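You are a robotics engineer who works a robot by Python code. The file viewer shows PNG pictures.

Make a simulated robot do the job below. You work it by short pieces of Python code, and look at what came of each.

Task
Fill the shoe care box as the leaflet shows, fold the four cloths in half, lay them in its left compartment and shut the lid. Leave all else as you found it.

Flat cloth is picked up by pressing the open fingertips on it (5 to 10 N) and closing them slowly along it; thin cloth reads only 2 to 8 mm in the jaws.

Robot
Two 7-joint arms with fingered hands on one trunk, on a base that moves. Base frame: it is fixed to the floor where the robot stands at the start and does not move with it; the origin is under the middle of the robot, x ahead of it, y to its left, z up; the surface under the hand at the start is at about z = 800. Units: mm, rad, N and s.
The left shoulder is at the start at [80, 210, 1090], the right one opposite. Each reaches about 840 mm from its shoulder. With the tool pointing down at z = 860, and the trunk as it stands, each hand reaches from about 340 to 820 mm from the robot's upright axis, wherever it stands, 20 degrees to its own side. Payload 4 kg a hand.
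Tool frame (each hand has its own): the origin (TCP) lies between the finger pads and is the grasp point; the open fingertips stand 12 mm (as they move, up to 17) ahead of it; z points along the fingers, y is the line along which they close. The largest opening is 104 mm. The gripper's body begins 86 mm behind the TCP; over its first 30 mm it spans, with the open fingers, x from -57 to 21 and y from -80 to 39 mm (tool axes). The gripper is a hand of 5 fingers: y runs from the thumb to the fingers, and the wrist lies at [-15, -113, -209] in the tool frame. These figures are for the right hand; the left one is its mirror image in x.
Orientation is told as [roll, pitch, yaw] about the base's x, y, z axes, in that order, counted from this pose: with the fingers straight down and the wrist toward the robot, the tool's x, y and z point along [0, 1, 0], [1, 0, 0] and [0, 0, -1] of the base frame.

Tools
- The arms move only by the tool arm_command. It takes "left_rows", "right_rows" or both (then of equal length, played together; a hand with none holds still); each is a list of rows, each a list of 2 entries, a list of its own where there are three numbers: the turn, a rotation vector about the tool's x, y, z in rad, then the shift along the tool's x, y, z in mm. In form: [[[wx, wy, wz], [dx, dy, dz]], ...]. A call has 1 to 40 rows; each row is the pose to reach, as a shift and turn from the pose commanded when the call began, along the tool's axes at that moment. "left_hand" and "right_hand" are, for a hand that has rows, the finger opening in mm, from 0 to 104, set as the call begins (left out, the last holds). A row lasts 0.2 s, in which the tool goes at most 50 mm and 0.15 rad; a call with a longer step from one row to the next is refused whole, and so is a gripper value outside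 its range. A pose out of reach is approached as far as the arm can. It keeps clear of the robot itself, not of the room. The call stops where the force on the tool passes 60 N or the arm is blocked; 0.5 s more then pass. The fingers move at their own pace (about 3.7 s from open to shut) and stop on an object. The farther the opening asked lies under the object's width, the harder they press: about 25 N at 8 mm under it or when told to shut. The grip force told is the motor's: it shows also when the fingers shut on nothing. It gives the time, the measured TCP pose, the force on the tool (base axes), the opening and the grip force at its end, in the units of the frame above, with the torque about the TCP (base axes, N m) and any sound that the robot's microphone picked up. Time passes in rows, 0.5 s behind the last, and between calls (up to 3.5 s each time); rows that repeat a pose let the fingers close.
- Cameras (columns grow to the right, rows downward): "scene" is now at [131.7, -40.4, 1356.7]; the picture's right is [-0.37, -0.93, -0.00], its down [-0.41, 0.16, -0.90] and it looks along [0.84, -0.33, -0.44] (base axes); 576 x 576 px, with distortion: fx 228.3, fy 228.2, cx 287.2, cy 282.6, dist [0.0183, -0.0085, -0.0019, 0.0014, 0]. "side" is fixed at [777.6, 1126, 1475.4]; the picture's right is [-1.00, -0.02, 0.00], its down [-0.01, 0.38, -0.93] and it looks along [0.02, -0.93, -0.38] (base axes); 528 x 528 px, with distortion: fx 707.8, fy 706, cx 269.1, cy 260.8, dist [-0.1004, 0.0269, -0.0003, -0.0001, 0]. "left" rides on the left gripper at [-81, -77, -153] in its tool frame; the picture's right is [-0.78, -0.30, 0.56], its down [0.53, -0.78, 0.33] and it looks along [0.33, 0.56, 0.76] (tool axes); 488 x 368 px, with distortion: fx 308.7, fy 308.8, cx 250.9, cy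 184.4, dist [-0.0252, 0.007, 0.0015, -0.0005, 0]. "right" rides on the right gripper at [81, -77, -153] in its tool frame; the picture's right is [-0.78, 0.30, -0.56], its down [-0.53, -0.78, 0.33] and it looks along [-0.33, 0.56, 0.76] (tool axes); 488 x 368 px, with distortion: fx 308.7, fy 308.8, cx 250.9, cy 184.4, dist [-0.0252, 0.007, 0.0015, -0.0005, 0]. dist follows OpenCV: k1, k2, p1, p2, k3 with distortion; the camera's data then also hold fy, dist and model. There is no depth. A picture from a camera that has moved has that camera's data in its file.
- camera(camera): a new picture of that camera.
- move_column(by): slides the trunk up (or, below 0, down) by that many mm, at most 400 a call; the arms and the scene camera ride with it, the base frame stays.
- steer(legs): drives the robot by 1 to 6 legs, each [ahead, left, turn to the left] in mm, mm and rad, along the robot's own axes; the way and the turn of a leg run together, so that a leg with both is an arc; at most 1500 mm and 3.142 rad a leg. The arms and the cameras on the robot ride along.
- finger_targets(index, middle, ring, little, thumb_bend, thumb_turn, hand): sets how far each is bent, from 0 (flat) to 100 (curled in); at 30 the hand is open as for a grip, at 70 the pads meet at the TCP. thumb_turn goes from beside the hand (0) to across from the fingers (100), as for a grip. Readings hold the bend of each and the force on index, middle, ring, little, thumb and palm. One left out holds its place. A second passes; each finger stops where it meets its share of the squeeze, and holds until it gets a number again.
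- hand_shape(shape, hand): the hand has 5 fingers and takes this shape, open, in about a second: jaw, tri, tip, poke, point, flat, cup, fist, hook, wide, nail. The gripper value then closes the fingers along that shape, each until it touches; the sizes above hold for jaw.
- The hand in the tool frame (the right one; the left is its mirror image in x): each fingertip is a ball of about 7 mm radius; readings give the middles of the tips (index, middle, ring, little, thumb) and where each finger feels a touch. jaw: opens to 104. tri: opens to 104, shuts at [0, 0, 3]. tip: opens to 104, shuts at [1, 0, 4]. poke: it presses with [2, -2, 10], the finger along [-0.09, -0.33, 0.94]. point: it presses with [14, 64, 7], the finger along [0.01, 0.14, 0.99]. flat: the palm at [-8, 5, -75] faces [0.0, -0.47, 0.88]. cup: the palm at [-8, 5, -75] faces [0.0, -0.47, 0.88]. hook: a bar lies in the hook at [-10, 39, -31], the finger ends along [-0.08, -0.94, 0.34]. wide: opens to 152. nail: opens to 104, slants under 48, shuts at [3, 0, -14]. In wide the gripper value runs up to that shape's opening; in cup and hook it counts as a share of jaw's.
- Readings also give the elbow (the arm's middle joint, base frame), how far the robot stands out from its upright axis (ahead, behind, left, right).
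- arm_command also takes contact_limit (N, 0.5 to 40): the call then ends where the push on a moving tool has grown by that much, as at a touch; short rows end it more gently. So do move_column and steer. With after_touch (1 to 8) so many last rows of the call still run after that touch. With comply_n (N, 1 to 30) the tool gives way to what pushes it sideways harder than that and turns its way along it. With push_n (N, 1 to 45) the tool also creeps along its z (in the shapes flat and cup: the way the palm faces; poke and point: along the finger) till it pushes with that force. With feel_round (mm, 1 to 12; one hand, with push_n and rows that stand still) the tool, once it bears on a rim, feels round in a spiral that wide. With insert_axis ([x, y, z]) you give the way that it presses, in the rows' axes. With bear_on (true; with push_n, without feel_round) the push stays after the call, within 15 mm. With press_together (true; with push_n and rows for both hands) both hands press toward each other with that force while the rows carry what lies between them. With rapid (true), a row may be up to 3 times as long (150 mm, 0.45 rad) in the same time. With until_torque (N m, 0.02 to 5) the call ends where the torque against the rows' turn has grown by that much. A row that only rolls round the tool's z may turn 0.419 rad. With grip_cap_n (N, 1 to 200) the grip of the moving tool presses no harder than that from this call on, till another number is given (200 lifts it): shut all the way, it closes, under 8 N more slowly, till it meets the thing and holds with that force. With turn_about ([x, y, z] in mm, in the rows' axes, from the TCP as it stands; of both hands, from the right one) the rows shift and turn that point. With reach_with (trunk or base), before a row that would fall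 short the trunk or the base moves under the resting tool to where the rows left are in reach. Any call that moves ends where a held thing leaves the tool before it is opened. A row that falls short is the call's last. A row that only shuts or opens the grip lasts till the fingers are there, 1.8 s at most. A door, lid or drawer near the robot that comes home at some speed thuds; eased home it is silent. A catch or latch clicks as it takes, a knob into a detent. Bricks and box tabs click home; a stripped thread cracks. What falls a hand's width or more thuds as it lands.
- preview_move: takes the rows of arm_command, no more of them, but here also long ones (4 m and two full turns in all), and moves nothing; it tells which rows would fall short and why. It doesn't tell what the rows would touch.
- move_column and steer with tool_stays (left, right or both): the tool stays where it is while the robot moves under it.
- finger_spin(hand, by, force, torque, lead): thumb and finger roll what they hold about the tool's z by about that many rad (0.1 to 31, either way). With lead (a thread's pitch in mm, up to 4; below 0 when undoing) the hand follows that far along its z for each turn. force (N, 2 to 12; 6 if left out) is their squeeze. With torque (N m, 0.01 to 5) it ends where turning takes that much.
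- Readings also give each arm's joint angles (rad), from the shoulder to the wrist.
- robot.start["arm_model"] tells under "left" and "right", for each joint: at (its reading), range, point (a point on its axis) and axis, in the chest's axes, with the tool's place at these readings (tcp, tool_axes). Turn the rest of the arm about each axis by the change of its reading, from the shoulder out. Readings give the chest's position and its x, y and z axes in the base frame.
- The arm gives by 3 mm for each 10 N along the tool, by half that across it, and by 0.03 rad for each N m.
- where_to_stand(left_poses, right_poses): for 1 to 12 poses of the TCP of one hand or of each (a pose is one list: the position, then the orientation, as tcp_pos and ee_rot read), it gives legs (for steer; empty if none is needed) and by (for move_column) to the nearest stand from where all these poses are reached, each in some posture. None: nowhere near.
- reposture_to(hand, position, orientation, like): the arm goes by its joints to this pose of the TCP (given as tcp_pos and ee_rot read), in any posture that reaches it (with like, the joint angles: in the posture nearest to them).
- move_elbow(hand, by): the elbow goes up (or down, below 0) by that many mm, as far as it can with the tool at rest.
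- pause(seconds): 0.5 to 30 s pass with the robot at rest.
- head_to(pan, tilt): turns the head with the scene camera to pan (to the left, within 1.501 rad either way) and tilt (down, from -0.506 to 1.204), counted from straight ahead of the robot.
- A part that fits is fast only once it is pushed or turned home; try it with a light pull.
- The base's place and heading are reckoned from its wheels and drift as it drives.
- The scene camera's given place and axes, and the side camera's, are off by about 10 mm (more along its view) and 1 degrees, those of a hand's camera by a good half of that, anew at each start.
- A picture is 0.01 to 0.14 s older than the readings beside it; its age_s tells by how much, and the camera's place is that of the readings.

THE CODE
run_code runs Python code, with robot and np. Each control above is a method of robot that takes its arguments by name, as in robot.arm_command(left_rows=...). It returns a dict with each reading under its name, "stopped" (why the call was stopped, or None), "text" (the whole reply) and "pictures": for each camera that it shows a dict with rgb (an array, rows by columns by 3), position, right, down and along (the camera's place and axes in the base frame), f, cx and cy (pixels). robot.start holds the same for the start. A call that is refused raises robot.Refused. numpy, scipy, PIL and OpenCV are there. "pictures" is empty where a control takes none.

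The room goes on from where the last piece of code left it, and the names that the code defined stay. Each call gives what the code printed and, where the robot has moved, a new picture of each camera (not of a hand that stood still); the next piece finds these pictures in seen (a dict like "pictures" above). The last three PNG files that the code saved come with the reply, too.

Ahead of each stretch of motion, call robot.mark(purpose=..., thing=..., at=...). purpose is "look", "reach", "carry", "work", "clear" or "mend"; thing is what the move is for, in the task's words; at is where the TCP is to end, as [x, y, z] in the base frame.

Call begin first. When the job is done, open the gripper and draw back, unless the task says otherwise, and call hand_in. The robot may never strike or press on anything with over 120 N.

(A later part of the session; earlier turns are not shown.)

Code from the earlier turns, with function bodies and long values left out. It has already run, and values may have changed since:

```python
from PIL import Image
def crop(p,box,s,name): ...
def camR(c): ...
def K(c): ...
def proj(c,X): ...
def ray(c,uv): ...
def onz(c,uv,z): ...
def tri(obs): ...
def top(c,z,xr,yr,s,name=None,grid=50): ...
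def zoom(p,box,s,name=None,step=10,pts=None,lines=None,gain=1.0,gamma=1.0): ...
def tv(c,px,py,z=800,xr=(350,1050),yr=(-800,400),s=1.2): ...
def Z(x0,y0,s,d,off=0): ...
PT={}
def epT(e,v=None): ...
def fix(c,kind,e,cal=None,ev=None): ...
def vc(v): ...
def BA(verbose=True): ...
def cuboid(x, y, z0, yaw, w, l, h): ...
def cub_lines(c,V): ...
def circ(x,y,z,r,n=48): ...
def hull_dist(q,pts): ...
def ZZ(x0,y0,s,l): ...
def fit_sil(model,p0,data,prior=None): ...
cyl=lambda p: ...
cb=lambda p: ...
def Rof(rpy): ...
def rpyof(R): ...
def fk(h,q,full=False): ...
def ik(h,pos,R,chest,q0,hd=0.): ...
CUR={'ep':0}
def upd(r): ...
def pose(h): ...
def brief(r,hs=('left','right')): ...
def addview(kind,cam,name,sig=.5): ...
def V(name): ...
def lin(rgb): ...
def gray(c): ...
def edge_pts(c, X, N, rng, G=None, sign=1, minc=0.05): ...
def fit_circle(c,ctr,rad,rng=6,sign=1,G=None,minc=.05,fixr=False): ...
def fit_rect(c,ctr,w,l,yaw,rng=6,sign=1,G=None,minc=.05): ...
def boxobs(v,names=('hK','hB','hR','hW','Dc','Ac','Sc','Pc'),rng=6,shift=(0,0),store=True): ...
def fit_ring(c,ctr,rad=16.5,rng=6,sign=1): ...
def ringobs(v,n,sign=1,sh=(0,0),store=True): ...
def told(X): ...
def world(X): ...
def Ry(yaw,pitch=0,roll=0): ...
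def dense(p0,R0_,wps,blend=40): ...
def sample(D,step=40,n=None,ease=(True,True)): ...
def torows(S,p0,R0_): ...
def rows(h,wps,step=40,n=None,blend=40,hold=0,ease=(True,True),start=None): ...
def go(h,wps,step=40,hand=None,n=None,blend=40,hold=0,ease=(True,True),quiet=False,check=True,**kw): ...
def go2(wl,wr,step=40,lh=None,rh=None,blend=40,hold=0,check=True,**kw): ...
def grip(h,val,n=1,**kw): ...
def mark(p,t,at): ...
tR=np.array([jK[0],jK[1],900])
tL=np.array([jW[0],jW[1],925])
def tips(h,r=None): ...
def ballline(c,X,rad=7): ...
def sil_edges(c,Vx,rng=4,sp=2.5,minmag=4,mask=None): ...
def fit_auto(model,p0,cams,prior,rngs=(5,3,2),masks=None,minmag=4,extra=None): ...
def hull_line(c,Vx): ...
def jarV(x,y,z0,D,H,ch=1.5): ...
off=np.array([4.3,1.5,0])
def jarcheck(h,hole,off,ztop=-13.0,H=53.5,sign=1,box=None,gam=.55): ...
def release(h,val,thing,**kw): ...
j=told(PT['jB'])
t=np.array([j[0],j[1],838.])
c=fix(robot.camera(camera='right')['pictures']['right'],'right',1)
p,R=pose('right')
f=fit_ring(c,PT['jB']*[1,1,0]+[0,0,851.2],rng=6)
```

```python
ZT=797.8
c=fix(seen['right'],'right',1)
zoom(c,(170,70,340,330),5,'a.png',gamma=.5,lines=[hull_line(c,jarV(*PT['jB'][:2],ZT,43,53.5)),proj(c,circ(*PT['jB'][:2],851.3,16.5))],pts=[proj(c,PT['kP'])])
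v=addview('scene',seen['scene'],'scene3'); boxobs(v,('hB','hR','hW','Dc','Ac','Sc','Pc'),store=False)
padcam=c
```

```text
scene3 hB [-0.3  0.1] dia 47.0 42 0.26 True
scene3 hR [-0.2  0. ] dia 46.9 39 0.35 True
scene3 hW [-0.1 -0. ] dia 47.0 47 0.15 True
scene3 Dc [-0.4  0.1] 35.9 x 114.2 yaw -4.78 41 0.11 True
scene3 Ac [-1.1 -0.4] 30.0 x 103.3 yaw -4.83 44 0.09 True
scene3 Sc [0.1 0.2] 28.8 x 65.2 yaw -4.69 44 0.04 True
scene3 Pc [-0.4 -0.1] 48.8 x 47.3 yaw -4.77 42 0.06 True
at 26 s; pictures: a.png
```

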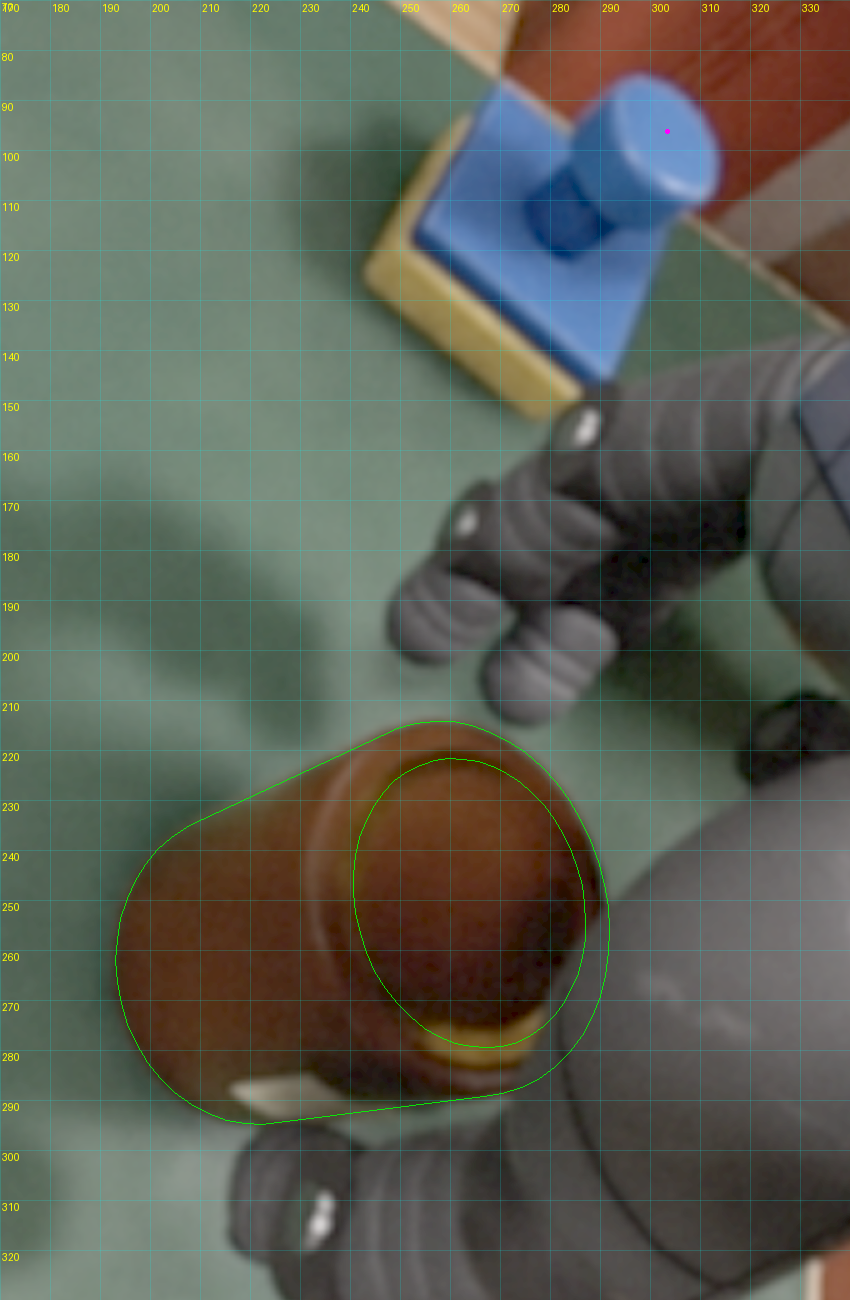

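```python
j=told(PT['jB']); Rg=Ry(-.2); t=np.array([j[0],j[1],841.])-Rg@[0,1.5,0]
mark('reach','brown polish jar',t)
r=go('right',[(t,Rg)],n=2,hold=4,hand=30)
```

```text
rows 6
t 27.2 stopped None base [239.2, -419.8, -0.075] chest [241.6, -418.7, 1090.2]
  right [746.4, -863.2, 840.5] [-0.002, 0.0, -0.201] F [0.9, 1.1, 1.0] T [0.02, 0.17, 0.03] open 35.2 grip 15.3 tri ff [7.1, 6.9, 0.1, 0.0, 14.4, 0.0]
    tips [[9.0, 24.3, 4.2], [-9.3, 23.8, 3.6], [-24.8, -6.6, -62.0], [-36.2, -6.8, -67.8], [0.0, -27.0, 3.5]] q [1.253, 1.143, -1.264, 1.567, 0.93, -1.229, 0.309] elb [347.0, -902.0, 960.0]
  > right_touch: [[8.1, 19.2, 4.0], [-8.2, 20.2, 4.4], -, -, [1.3, -21.9, 3.4]]
  > right joints allow a turn about the tool's z of: [2.793, -2.094]
at 27 s; pictures: scene, right, side
```

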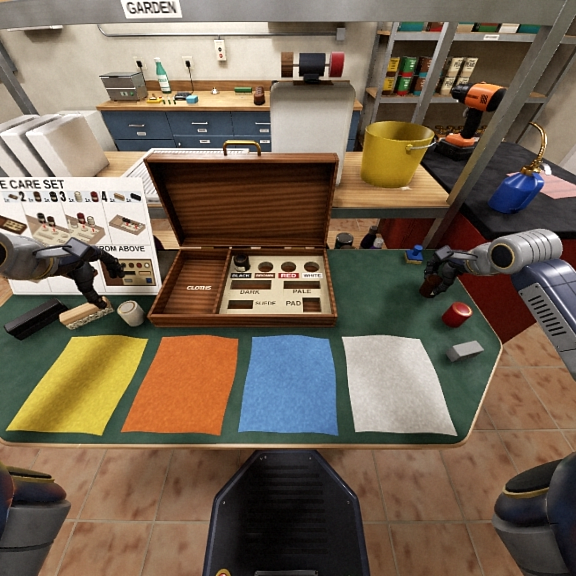

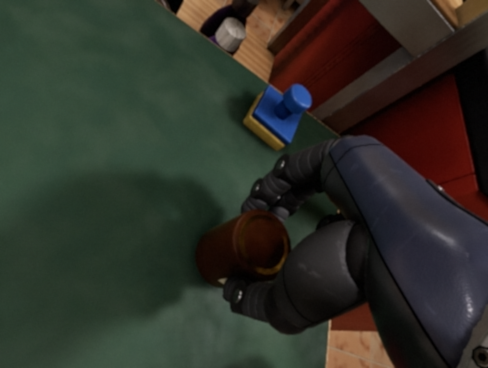

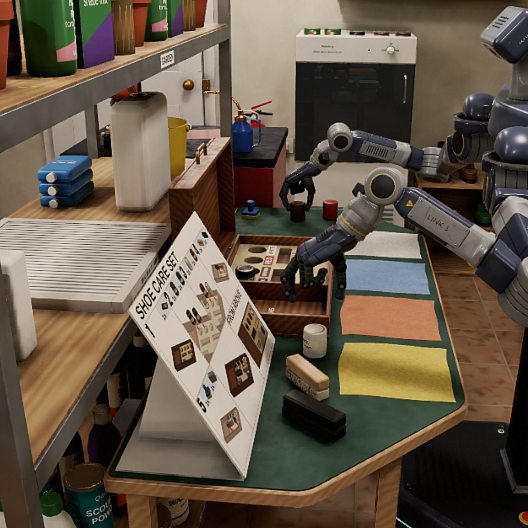

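```python
off=np.array([.6,-.3,0]); Rt=Ry(-.07); t=told(PT['hB'])-Rt@off; t[2]=875
p,R=pose('right')
mark('carry','brown polish jar',[t[0],t[1],850])
r=go('right',[(np.array([p[0],p[1],915]),R,35),(np.array([t[0]-5,t[1]-10,915]),Rt,35),(t,None)],step=42)
seen['right']=robot.camera(camera='right')['pictures']['right']; seen['side']=robot.camera(camera='side')['pictures']['side']
o,bot=jarcheck('right','hB',off,ztop=-10.7)
```

```text
rows 16
t 31.2 stopped None base [239.2, -419.8, -0.075] chest [242.5, -417.2, 1090.8]
  right [865.9, -409.8, 875.2] [0.002, 0.002, -0.073] F [-0.6, -0.6, 0.2] T [0.09, 0.12, 0.17] open 35.0 grip 15.1 tri ff [7.0, 7.0, 0.0, 0.0, 14.4, 0.0]
    tips [[9.0, 24.3, 4.2], [-9.3, 23.8, 3.6], [-25.7, -5.2, -65.3], [-37.4, -5.8, -70.3], [0.0, -27.0, 3.5]] q [-0.017, 1.403, -1.302, 1.068, 0.737, -1.382, 1.049] elb [595.0, -672.0, 1036.0]
  > right_touch: [[7.6, 19.5, 4.1], [-7.0, 20.3, 4.4], -, -, [0.7, -21.9, 2.4]]
  > right joints allow a turn about the tool's z of: [1.047, -1.745]
ring in tool [  1.    0.4 -10.7] 16.9 26 ring-hole [2.2 0.9]
bottom-hole [2.1 1.  7.4]
at 31 s; pictures: scene, right, side, a.png, b.png
```

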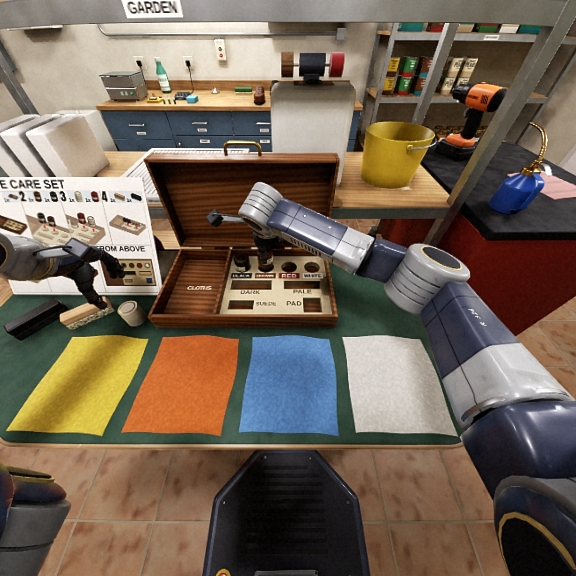

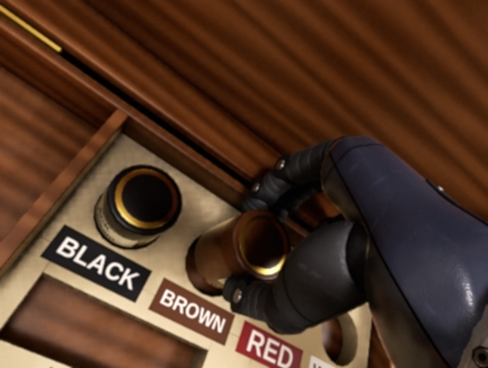

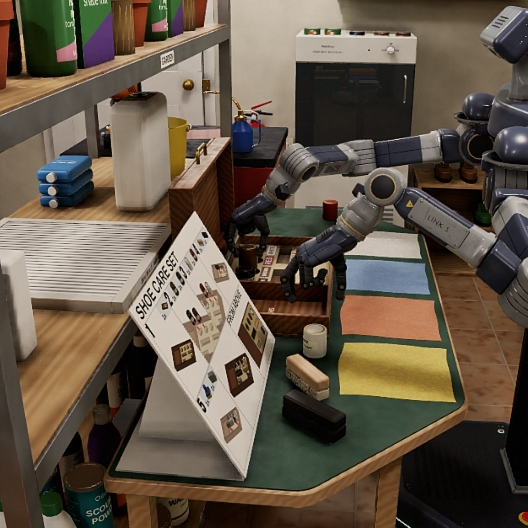

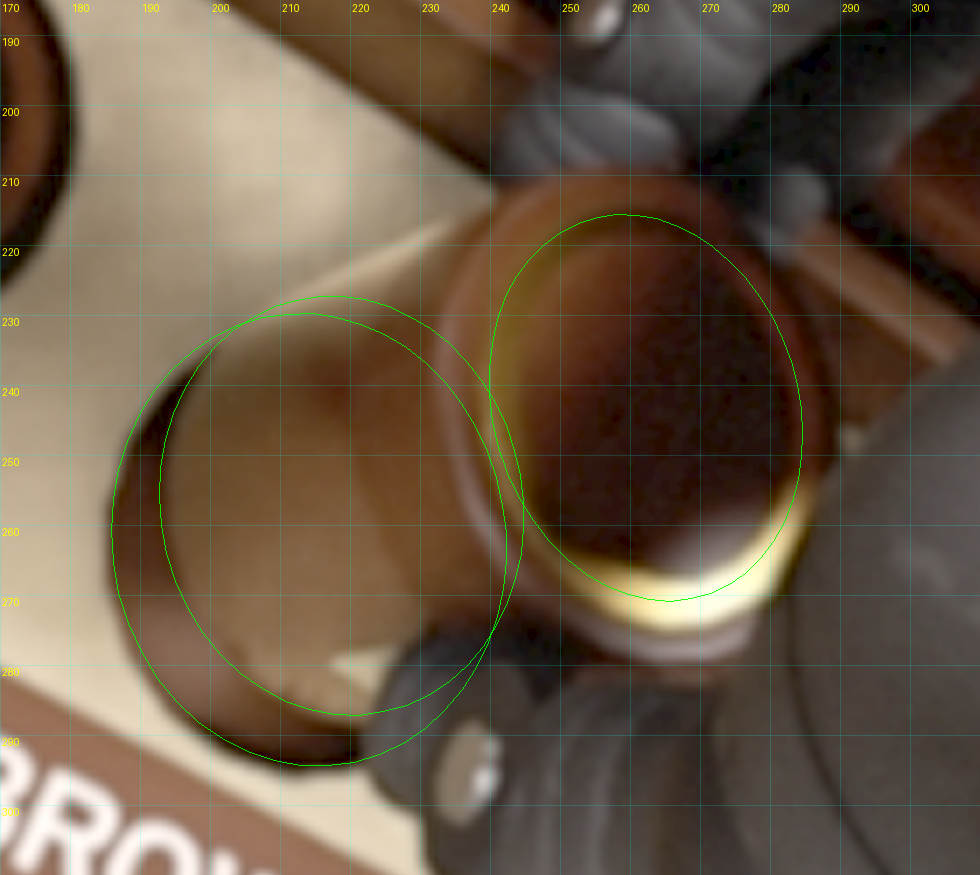

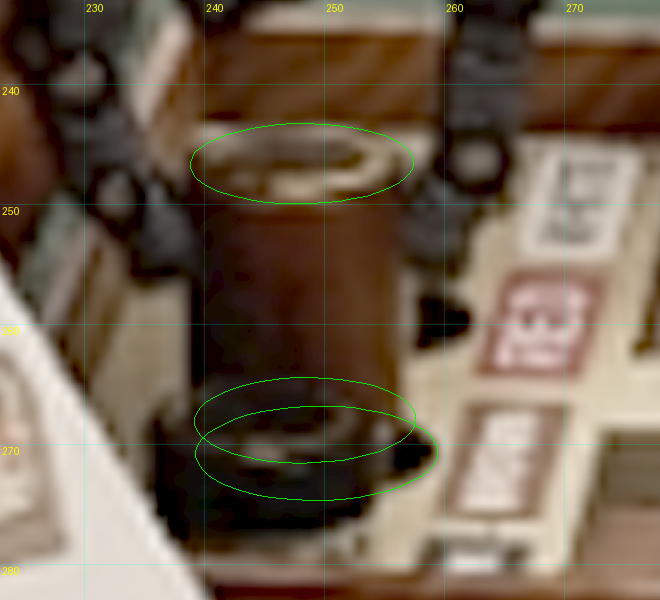

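```python
p,R=pose('right'); t=p+[-2.4,-1.0,0]
r=go('right',[(np.array([t[0],t[1],871.5]),None,2),(np.array([t[0],t[1],844]),None)],step=8,contact_limit=7)
```

```text
rows 7
t 33.4 stopped stopped in row 7 (right hand): the force on the tool changed by as much as was asked; the commanded pose now lies on the row's line, as far along as the tool got base [239.2, -419.8, -0.075] chest [242.2, -417.2, 1090.6]
  right [863.2, -411.3, 850.1] [0.002, 0.0, -0.073] F [-0.4, 0.5, 2.1] T [-0.11, 0.02, 0.15] open 35.0 grip 15.0 tri ff [7.3, 7.2, 0.0, 0.1, 14.8, 0.0]
    tips [[9.0, 24.3, 4.2], [-9.3, 23.8, 3.6], [-25.7, -5.2, -65.3], [-37.4, -5.8, -70.3], [0.0, -27.0, 3.5]] q [-0.005, 1.365, -1.339, 1.08, 0.716, -1.344, 1.077] elb [593.0, -676.0, 1025.0]
  > right_touch: [[7.0, 20.3, 3.8], [-7.9, 19.8, 3.7], -, -, [0.8, -22.0, 3.3]]
  > right joints allow a turn about the tool's z of: [1.047, -1.745]
  > stopped in row 7 (right hand): the force on the tool changed by as much as was asked; the commanded pose now lies on the row's line, as far along as the tool got
at 33 s; pictures: scene, right, side
```

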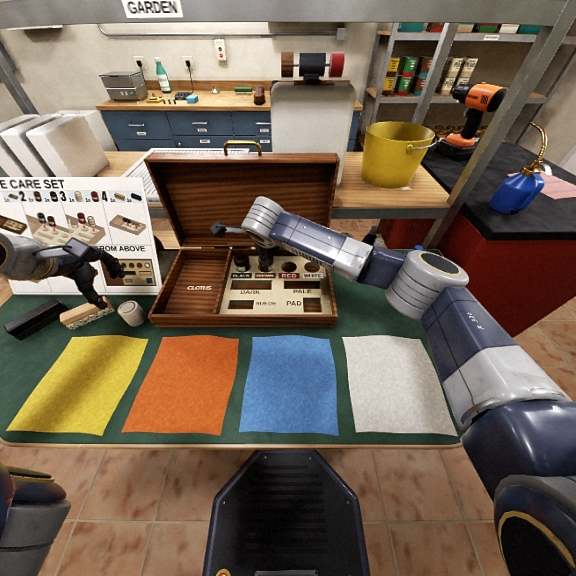

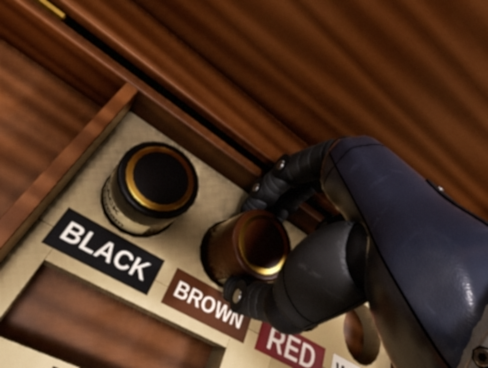

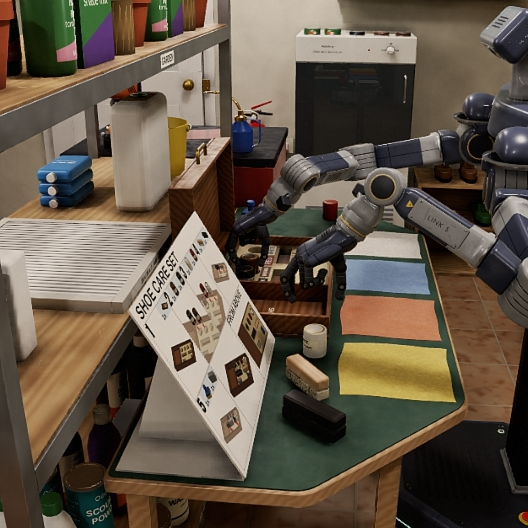

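```python
def release(h,val,thing,back=2.5,n=3):
    p,R=pose(h); mark('clear',thing,p+[0,0,60])
    rr=[[[0,0,0],[0,-back*min(1,(i+1)/2),0]] for i in range(n)]
    r=upd(robot.arm_command(**{h+'_rows':rr,h+'_hand':val})); brief(r,(h,)); return r
r=release('right',48,'brown polish jar')
p,R=pose('right'); j=told(PT['jR']); Rg=Ry(-.25); t=np.array([j[0],j[1],841.])
assert max(r['right_finger forces'])<2, 'still touching'
mark('reach','red polish jar',t)
r=go('right',[(p+[-2,0,68],R,40),(np.array([t[0],t[1],918]),Rg,45),(t,None)],step=42,hand=62)
c=fix(robot.camera(camera='right')['pictures']['right'],'right',1)
zoom(c,(170,170,340,330),5,'a.png',gamma=.6,lines=[hull_line(c,jarV(*PT['jR'][:2],ZT,43,53.5)),proj(c,circ(*PT['jR'][:2],851.3,16.5))])
p,R=pose('right'); print(R.T@(j-p))
```

```text
t 34.4 stopped None base [239.2, -419.8, -0.075] chest [242.2, -417.2, 1090.6]
  right [860.5, -411.2, 849.1] [0.002, 0.002, -0.073] F [0.2, 1.3, 1.3] T [-0.18, 0.18, 0.05] open 46.8 grip 0.1 tri ff [0.1, 0.5, 0.1, 0.0, 0.0, 0.0]
    tips [[9.0, 30.7, 4.4], [-8.2, 30.6, 4.0], [-25.0, -6.5, -62.4], [-36.3, -7.0, -67.7], [-0.4, -32.3, 3.3]] q [-0.002, 1.36, -1.34, 1.093, 0.714, -1.349, 1.084] elb [592.0, -677.0, 1024.0]
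  > right_touch: [-, [-8.6, 50.4, -1.7], -, -, -]
  > right joints allow a turn about the tool's z of: [1.047, -1.745]
rows 18
t 39.1 stopped None base [239.2, -419.8, -0.075] chest [241.1, -418.6, 1090.6]
  right [651.5, -878.1, 841.7] [0.002, -0.002, -0.246] F [-0.2, -0.8, 1.9] T [0.16, 0.0, 0.27] open 62.0 grip 0.0 tri ff [0.0, 0.0, 0.1, 0.0, 0.0, 0.0]
    tips [[8.9, 38.4, 3.8], [-7.5, 37.8, 4.3], [-25.6, -7.6, -55.4], [-37.4, -7.7, -62.4], [0.4, -38.6, 3.3]] q [1.585, 1.047, -1.302, 1.845, 0.941, -1.306, 0.257] elb [259.0, -888.0, 936.0]
  > right joints allow a turn about the tool's z of: [2.618, -3.142]
[-0.1 -0.2 -8.4]
at 39 s; pictures: scene, right, side, a.png
```

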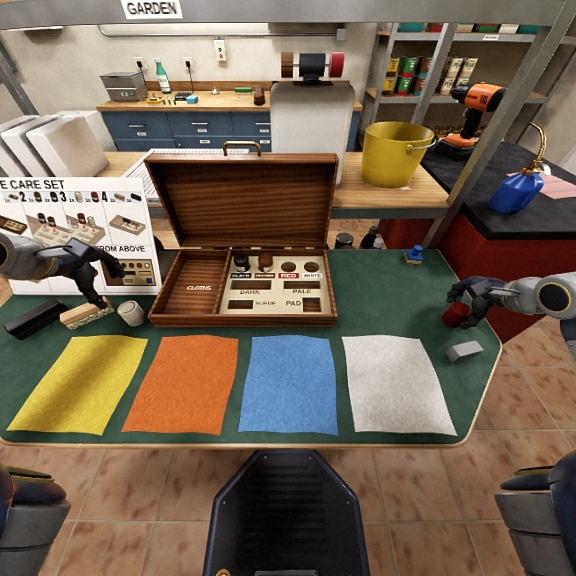

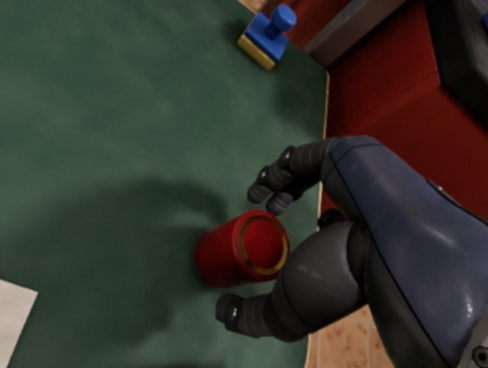

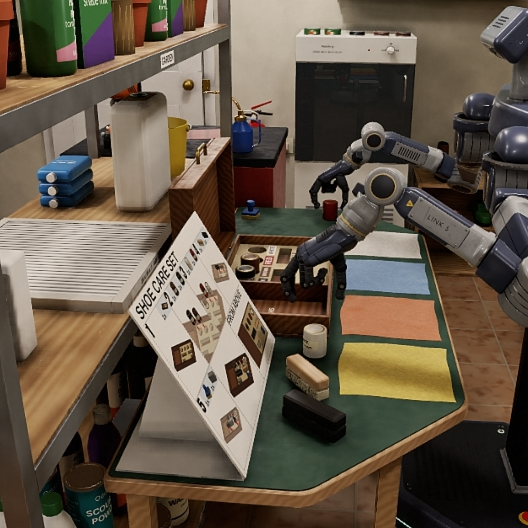

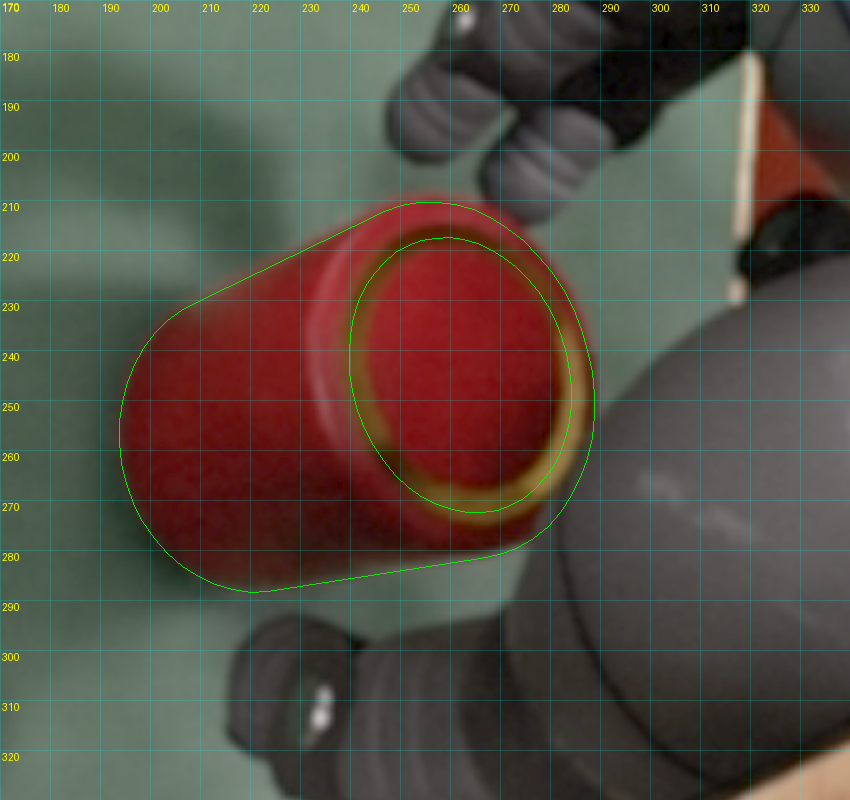

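```python
padcam2=c
r=grip('right',30)
assert 32<r['right_opening']<40
off=np.array([.5,.5,0]); Rt=Ry(-.085); t=told(PT['hR'])-Rt@off+[-1,0,0]; t[2]=876
p,R=pose('right')
mark('carry','red polish jar',[t[0],t[1],851])
r=go('right',[(np.array([p[0],p[1],916]),R,35),(np.array([t[0]-8,t[1]-10,916]),Rt,35),(t,None)],step=42)
seen['right']=robot.camera(camera='right')['pictures']['right']; seen['side']=robot.camera(camera='side')['pictures']['side']
o,bot=jarcheck('right','hR',off,ztop=-9.7)
```

```text
t 40.4 stopped None base [239.2, -419.8, -0.075] chest [241.1, -418.7, 1090.6]
  right [651.5, -878.2, 841.5] [0.002, -0.002, -0.246] F [-0.5, -1.1, 1.9] T [0.17, 0.0, 0.28] open 36.0 grip 14.6 tri ff [6.8, 6.5, 0.0, 0.0, 13.7, 0.0]
    tips [[9.4, 24.0, 3.3], [-8.4, 24.6, 3.8], [-24.6, -7.7, -60.1], [-35.7, -8.3, -65.8], [-0.2, -26.8, 3.2]] q [1.585, 1.045, -1.302, 1.845, 0.941, -1.306, 0.257] elb [259.0, -888.0, 936.0]
  > right_touch: [[7.5, 19.9, 4.1], [-7.6, 19.7, 3.9], -, -, [0.3, -22.5, 3.0]]
  > right joints allow a turn about the tool's z of: [2.618, -3.142]
rows 15
t 44.4 stopped None base [239.2, -419.8, -0.075] chest [242.4, -417.5, 1091.0]
  right [858.7, -479.6, 874.8] [-0.007, -0.005, -0.087] F [1.2, -1.3, 0.3] T [0.01, 0.33, 0.22] open 35.6 grip 14.6 tri ff [7.7, 7.1, 0.0, 0.1, 14.5, 0.0]
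    tips [[9.4, 24.0, 3.3], [-8.7, 23.9, 4.1], [-24.7, -4.5, -65.3], [-37.2, -5.6, -70.5], [-0.2, -26.8, 3.2]] q [0.188, 1.363, -1.297, 1.25, 0.73, -1.405, 1.004] elb [579.0, -730.0, 1024.0]
  > right_touch: [[7.6, 20.1, 4.6], [-7.9, 20.5, 4.4], -, -, [-0.3, -21.9, 2.7]]
  > right joints allow a turn about the tool's z of: [1.396, -1.92]
ring in tool [ 1.7  1.2 -9.7] 18.4 25 ring-hole [1.6 0.5]
bottom-hole [1.8 0.1 6. ]
at 44 s; pictures: scene, right, side, a.png, b.png
```

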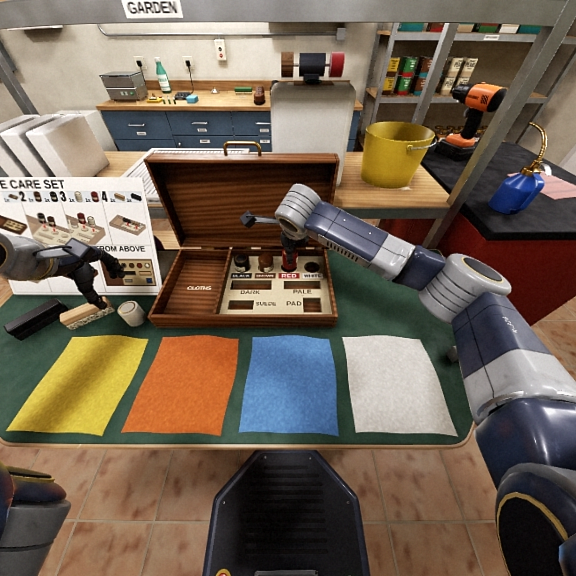

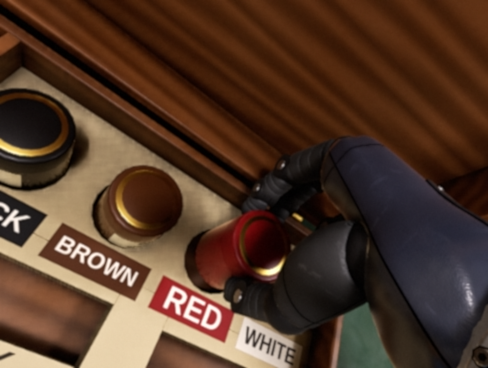

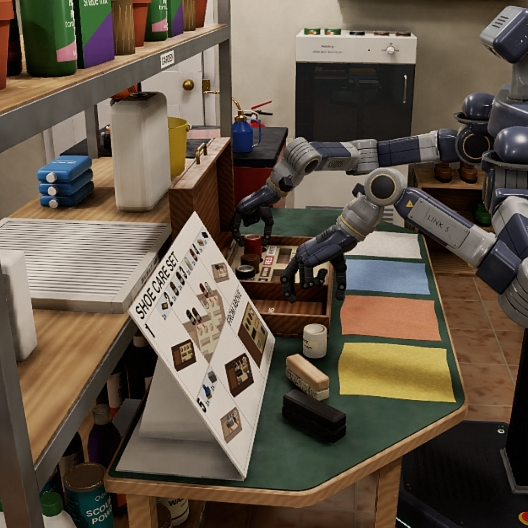

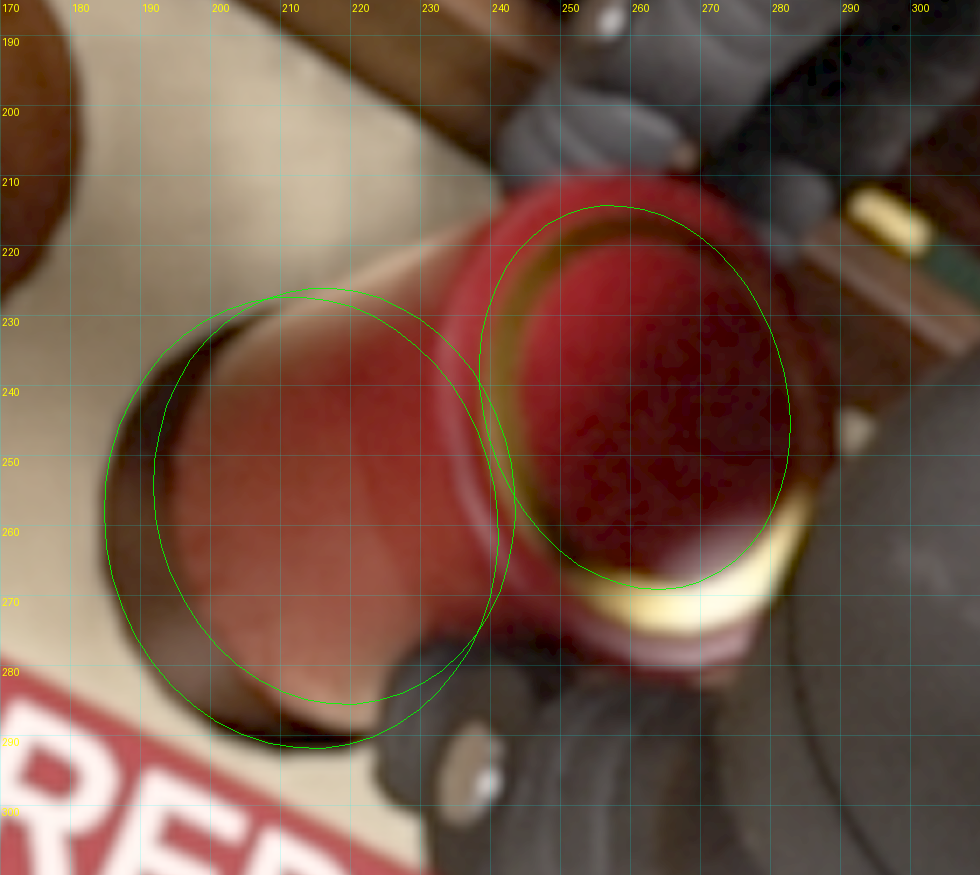

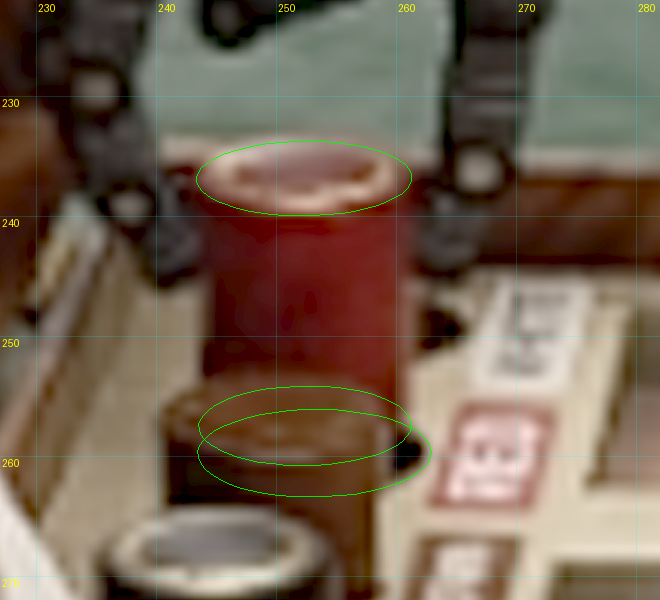

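```python
p,R=pose('right'); t=p+[-1.0,2.0,0]
r=go('right',[(np.array([t[0],t[1],872.5]),Ry(-.085),2),(np.array([t[0],t[1],845]),None)],step=8,contact_limit=7)
if r['right_tcp_pos'][2]<853:
    r=release('right',47,'red polish jar',back=3)
```

```text
rows 7
t 46.6 stopped stopped in row 7 (right hand): the force on the tool changed by as much as was asked; the commanded pose now lies on the row's line, as far along as the tool got base [239.2, -419.8, -0.075] chest [242.2, -417.5, 1091.5]
  right [857.4, -477.3, 850.8] [0.002, 0.005, -0.087] F [-1.7, 1.2, 1.2] T [-0.09, -0.19, 0.05] open 35.6 grip 15.5 tri ff [7.8, 7.2, 0.1, 0.0, 15.3, 0.1]
    tips [[9.4, 24.0, 3.3], [-8.7, 23.9, 4.1], [-24.7, -4.5, -65.3], [-37.2, -5.6, -70.5], [-0.2, -26.8, 3.2]] q [0.19, 1.323, -1.326, 1.239, 0.712, -1.363, 1.023] elb [576.0, -730.0, 1013.0]
  > right_touch: [[7.3, 20.8, 3.9], [-8.6, 19.9, 3.8], -, -, [0.4, -22.2, 2.9]]
  > right joints allow a turn about the tool's z of: [1.396, -1.745]
  > stopped in row 7 (right hand): the force on the tool changed by as much as was asked; the commanded pose now lies on the row's line, as far along as the tool got
t 47.7 stopped None base [239.2, -419.8, -0.075] chest [242.2, -417.5, 1091.6]
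  right [854.2, -477.1, 850.0] [0.002, 0.005, -0.087] F [-0.7, 0.8, 1.1] T [-0.02, -0.01, 0.02] open 46.2 grip 0.1 tri ff [0.1, 0.0, 0.0, 0.0, 0.1, 0.1]
    tips [[9.5, 29.4, 3.4], [-9.4, 30.0, 3.9], [-24.7, -5.4, -63.0], [-37.3, -7.5, -68.4], [-0.3, -33.4, 3.3]] q [0.195, 1.318, -1.328, 1.255, 0.707, -1.368, 1.03] elb [575.0, -731.0, 1012.0]
  > right joints allow a turn about the tool's z of: [1.396, -1.92]
at 48 s; pictures: scene, right, side
```

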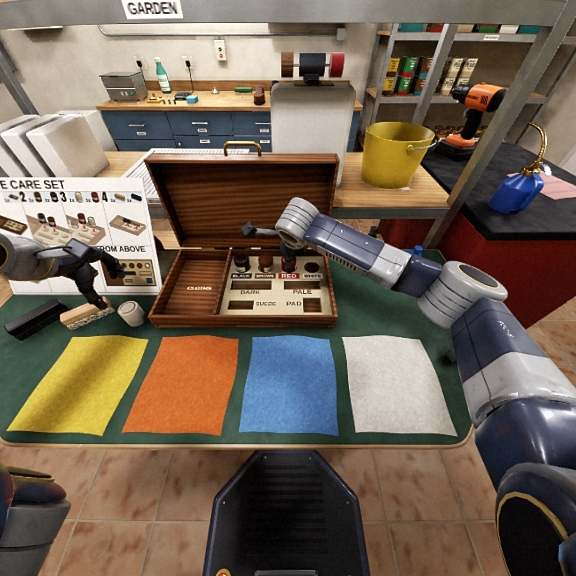

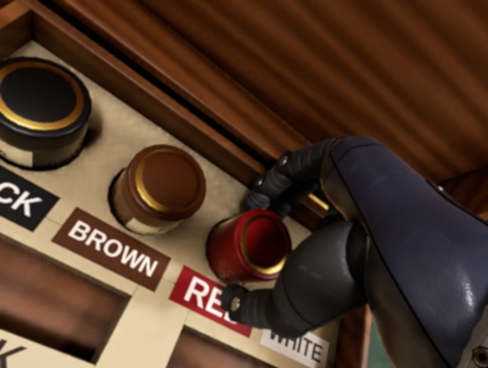

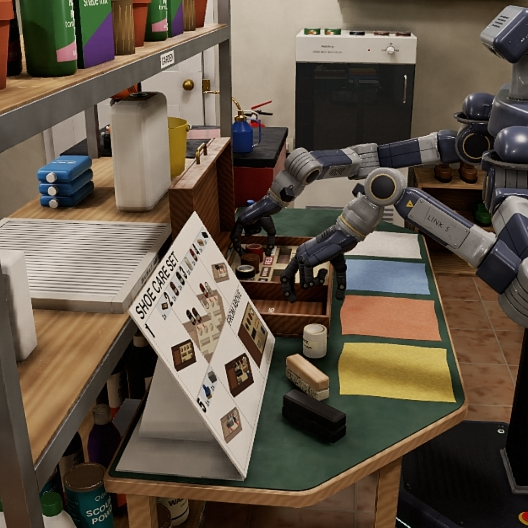

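```python
c1=vc(V('right1')); cs=fix(seen['scene'],'scene',1)
A=ZZ(170,70,5,[(503,78),(416,230),(603,384),(662,140)]); B=ZZ(0,60,4,[(838,436),(787,497),(860,559),(879,473)])
pts=[tri([(padcam,a),(c1,b)]) for a,b in zip(A,B)]
for q in pts: print(q)
d=pts[2][0]-pts[1][0]; print('yaw',np.degrees(np.arctan2(d[1],d[0]))+90,np.linalg.norm(d)); d=pts[0][0]-pts[1][0]; print('yaw',np.degrees(np.arctan2(d[1],d[0])),np.linalg.norm(d))
F=[onz(padcam,u,ZT) for u in ZZ(170,70,5,[(364,279),(537,422)])]; print(F,np.linalg.norm(F[1]-F[0]),np.degrees(np.arctan2(*(F[1]-F[0])[[1,0]]))+90)
cb=lambda p,i=0: cuboid(p[0],p[1],ZT,p[2],p[3],p[4],p[5])
cams=[vc(V('scene1')),vc(V('side0')),vc(V('scene0')),vc(V('right0'))]
t1=ZZ(100,230,3.5,[(1228,405),(1313,386),(1341,415),(1257,434)]); q=np.array([onz(cams[0],u,ZT+30) for u in t1]); print(q,q.mean(0))
pS,E,m=fit_auto(cb,[*q.mean(0)[:2],.25,25,61,30],cams,[8,8,.3,4,4,5],rngs=(4,3,2)); print('suede',pS,np.degrees(pS[2]),m)
ims=[]
for c,e in zip(cams,E):
    u=proj(c,[pS[0],pS[1],ZT+15]); ims.append(np.array(zoom(c,(int(u[0])-28,int(u[1])-22,int(u[0])+28,int(u[1])+22),9,pts=e,lines=cub_lines(c,cb(pS)),gamma=.7)))
Image.fromarray(np.vstack([np.hstack(ims[:2]),np.hstack(ims[2:])])).save('a.png')
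```

```text
(array([ 910.4, -865.8,  820. ]), [array([0.3, 0.4]), array([-0.1, -0.2])])
(array([ 871.4, -856.4,  814.7]), [array([-0.1, -0.2]), array([0.1, 0.1])])
(array([ 861.2, -898.9,  815.4]), [array([-0. , -0.1]), array([0. , 0.1])])
(array([ 887.1, -882.6,  846.2]), [array([-0.1, -0.2]), array([0. , 0.1])])
yaw -13.517157404716286 43.677288694477035
yaw -13.560972847937295 40.50753218951072
[array([ 871. , -856.8,  797.8]), array([ 860.9, -897.7,  797.8])] 42.19688532028814 -13.810572835130827
[[ 571.4 -817.8  827.8]
 [ 579.5 -879.4  827.8]
 [ 559.  -884.4  827.8]
 [ 551.3 -824.8  827.8]] [ 565.3 -851.6  827.8]
suede [ 563.7 -849.     0.1   22.7   59.3   33.6] 8.038302461674494 0.1721412682638288
at 48 s; pictures: a.png
```

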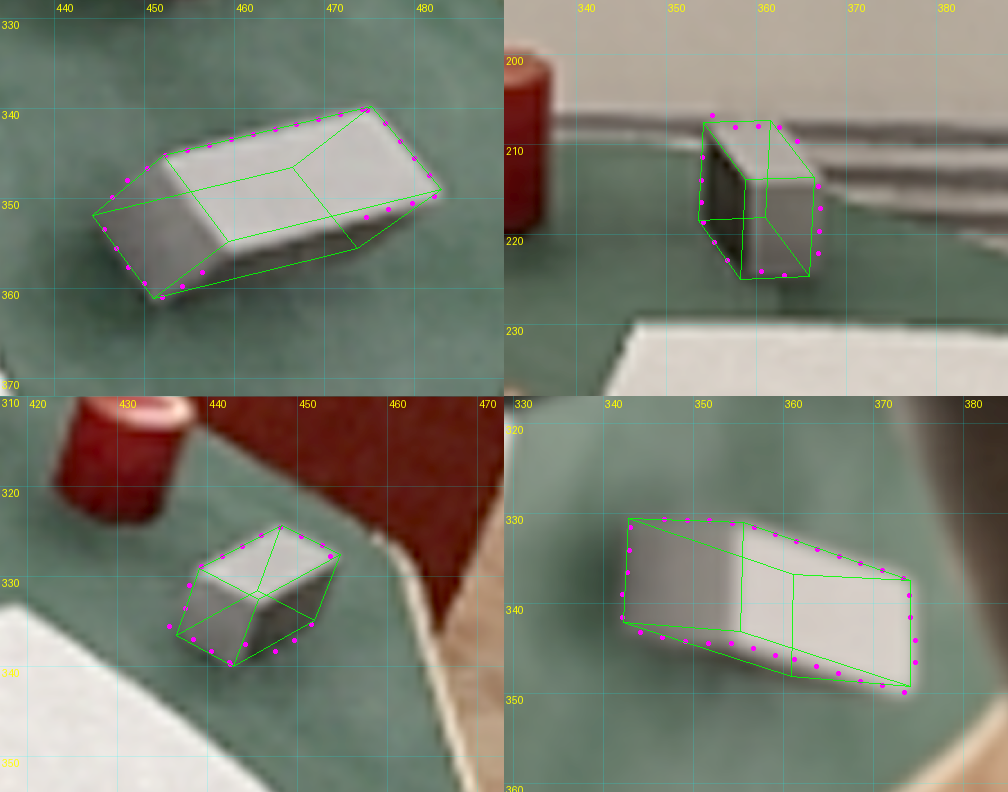

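```python
zoom(V('right1')['cam'],(60,0,488,260),3,'a.png',step=20,gamma=.6)
zoom(V('scene1')['cam'],(320,20,576,290),4,'b.png',step=20,gamma=.6)
```

```text
at 48 s; pictures: a.png, b.png
```

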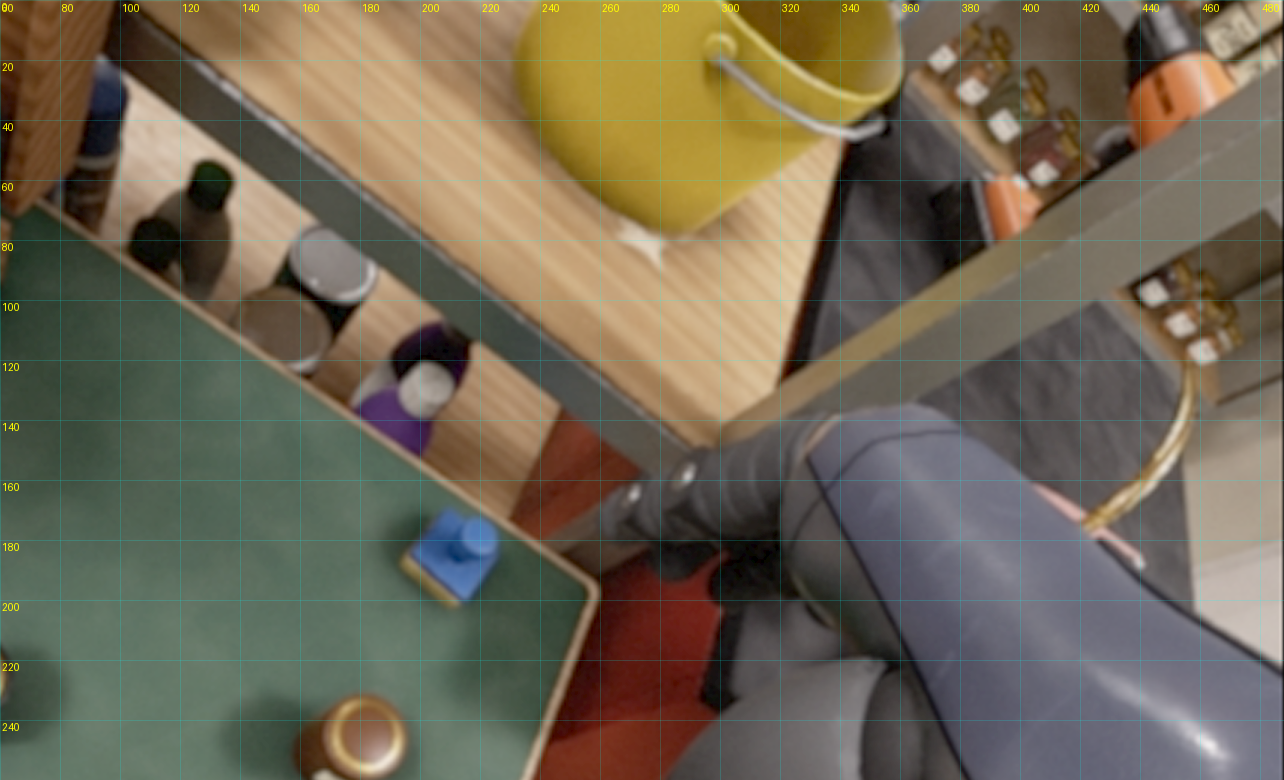

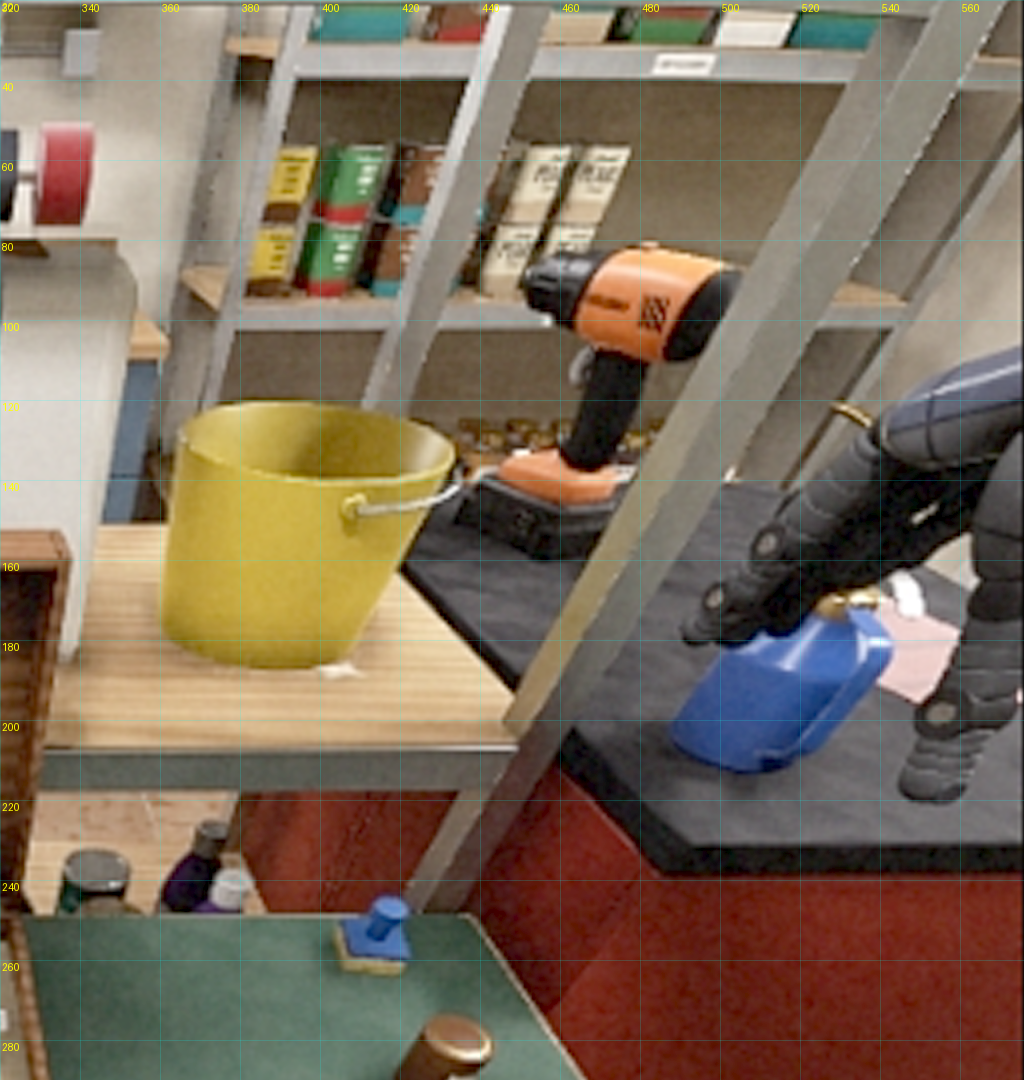

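```python
X=tri([(c1,ZZ(60,0,3,[(705,452)])[0]),(vc(V('scene1')),ZZ(320,20,4,[(517,747)])[0])]); print('shelf corner',X)
assert X[0][0]>985
PAD=np.array([886.5,-882.5,847.]); PADY=np.radians(-13.6)
p,R=pose('right'); tR=told(PAD); tR[2]=905
j=told(PT['jW']); tL=np.array([j[0],j[1],841.5]); pl,Rl=pose('left')
mark('reach','white polish jar',tL)
r=go2([(np.array([tL[0],tL[1],900]),Ry(.05),10),(tL,None)],[(p+[-3,0,68],R,40),(np.array([835,-620,925]),Ry(-.15),80),(tR,Ry(PADY))],step=42,lh=62,rh=50)
c=fix(robot.camera(camera='left')['pictures']['left'],'left',1); p,R=pose('left')
f=fit_ring(c,PT['jW'],sign=-1); print(f,R.T@(told(f[0])-p))
```

```text
shelf corner (array([ 946.9, -960.8,  946.2]), [array([0.1, 1.9]), array([-0.8, -0.8])])
Traceback (most recent call last):
  File "code34", line 3, in <module>
    assert X[0][0]>985
           ^^^^^^^^^^^
AssertionError
at 48 s; pictures: none, as the robot has not moved
```

```python
PAD=np.array([886.5,-882.5,847.]); PADY=np.radians(-13.6)
p,R=pose('right'); tR=told(PAD)-Ry(PADY)@[0,45,0]; tR[2]=895
j=told(PT['jW']); tL=np.array([j[0],j[1],841.5]); pl,Rl=pose('left')
mark('reach','white polish jar',tL)
r=go2([(np.array([tL[0],tL[1],900]),Ry(.05),10),(tL,None)],[(p+[-3,0,68],R,40),(np.array([825,-620,925]),Ry(-.15),80),(tR,Ry(PADY))],step=42,lh=62,rh=50)
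c=fix(robot.camera(camera='left')['pictures']['left'],'left',1); p,R=pose('left')
f=fit_ring(c,PT['jW'],sign=-1); print(f,R.T@(told(f[0])-p))
```

```text
rows 14
t 51.6 stopped None base [239.2, -419.8, -0.075] chest [241.9, -418.6, 1091.8]
  left [722.9, -74.6, 842.1] [-0.002, 0.0, 0.051] F [-1.0, -0.2, 0.7] T [-0.03, -0.26, -0.03] open 63.2 grip 0.1 tri ff [0.1, 0.0, 0.1, 0.0, 0.0, 0.1]
    tips [[-8.4, 38.5, 3.9], [10.0, 37.6, 4.1], [24.8, -7.4, -55.7], [36.0, -8.4, -62.3], [0.3, -38.7, 2.6]] q [1.531, 1.087, -1.375, 1.916, 0.915, -1.295, 0.393] elb [348.0, 49.0, 949.0]
  right [843.5, -872.8, 894.9] [-0.002, 0.002, -0.234] F [-1.9, -0.3, 0.9] T [0.03, -0.21, 0.21] open 49.6 grip 0.0 tri ff [0.0, 0.1, 0.0, 0.0, 0.0, 0.0]
    tips [[8.7, 31.6, 4.1], [-9.2, 32.1, 3.5], [-25.2, -6.8, -55.2], [-37.6, -8.8, -62.2], [-0.3, -33.4, 3.3]] q [0.925, 1.337, -1.134, 1.15, 0.993, -1.229, 0.274] elb [442.0, -889.0, 1014.0]
  > left joints allow a turn about the tool's z of: [3.316, -2.443]
  > right joints allow a turn about the tool's z of: [1.745, -1.222]
(array([722.8, -72.2, 851.5]), np.float64(16.4094607097441), 33) [ 0.7 -0.  -9.4]
at 52 s; pictures: scene, right, left, side
```

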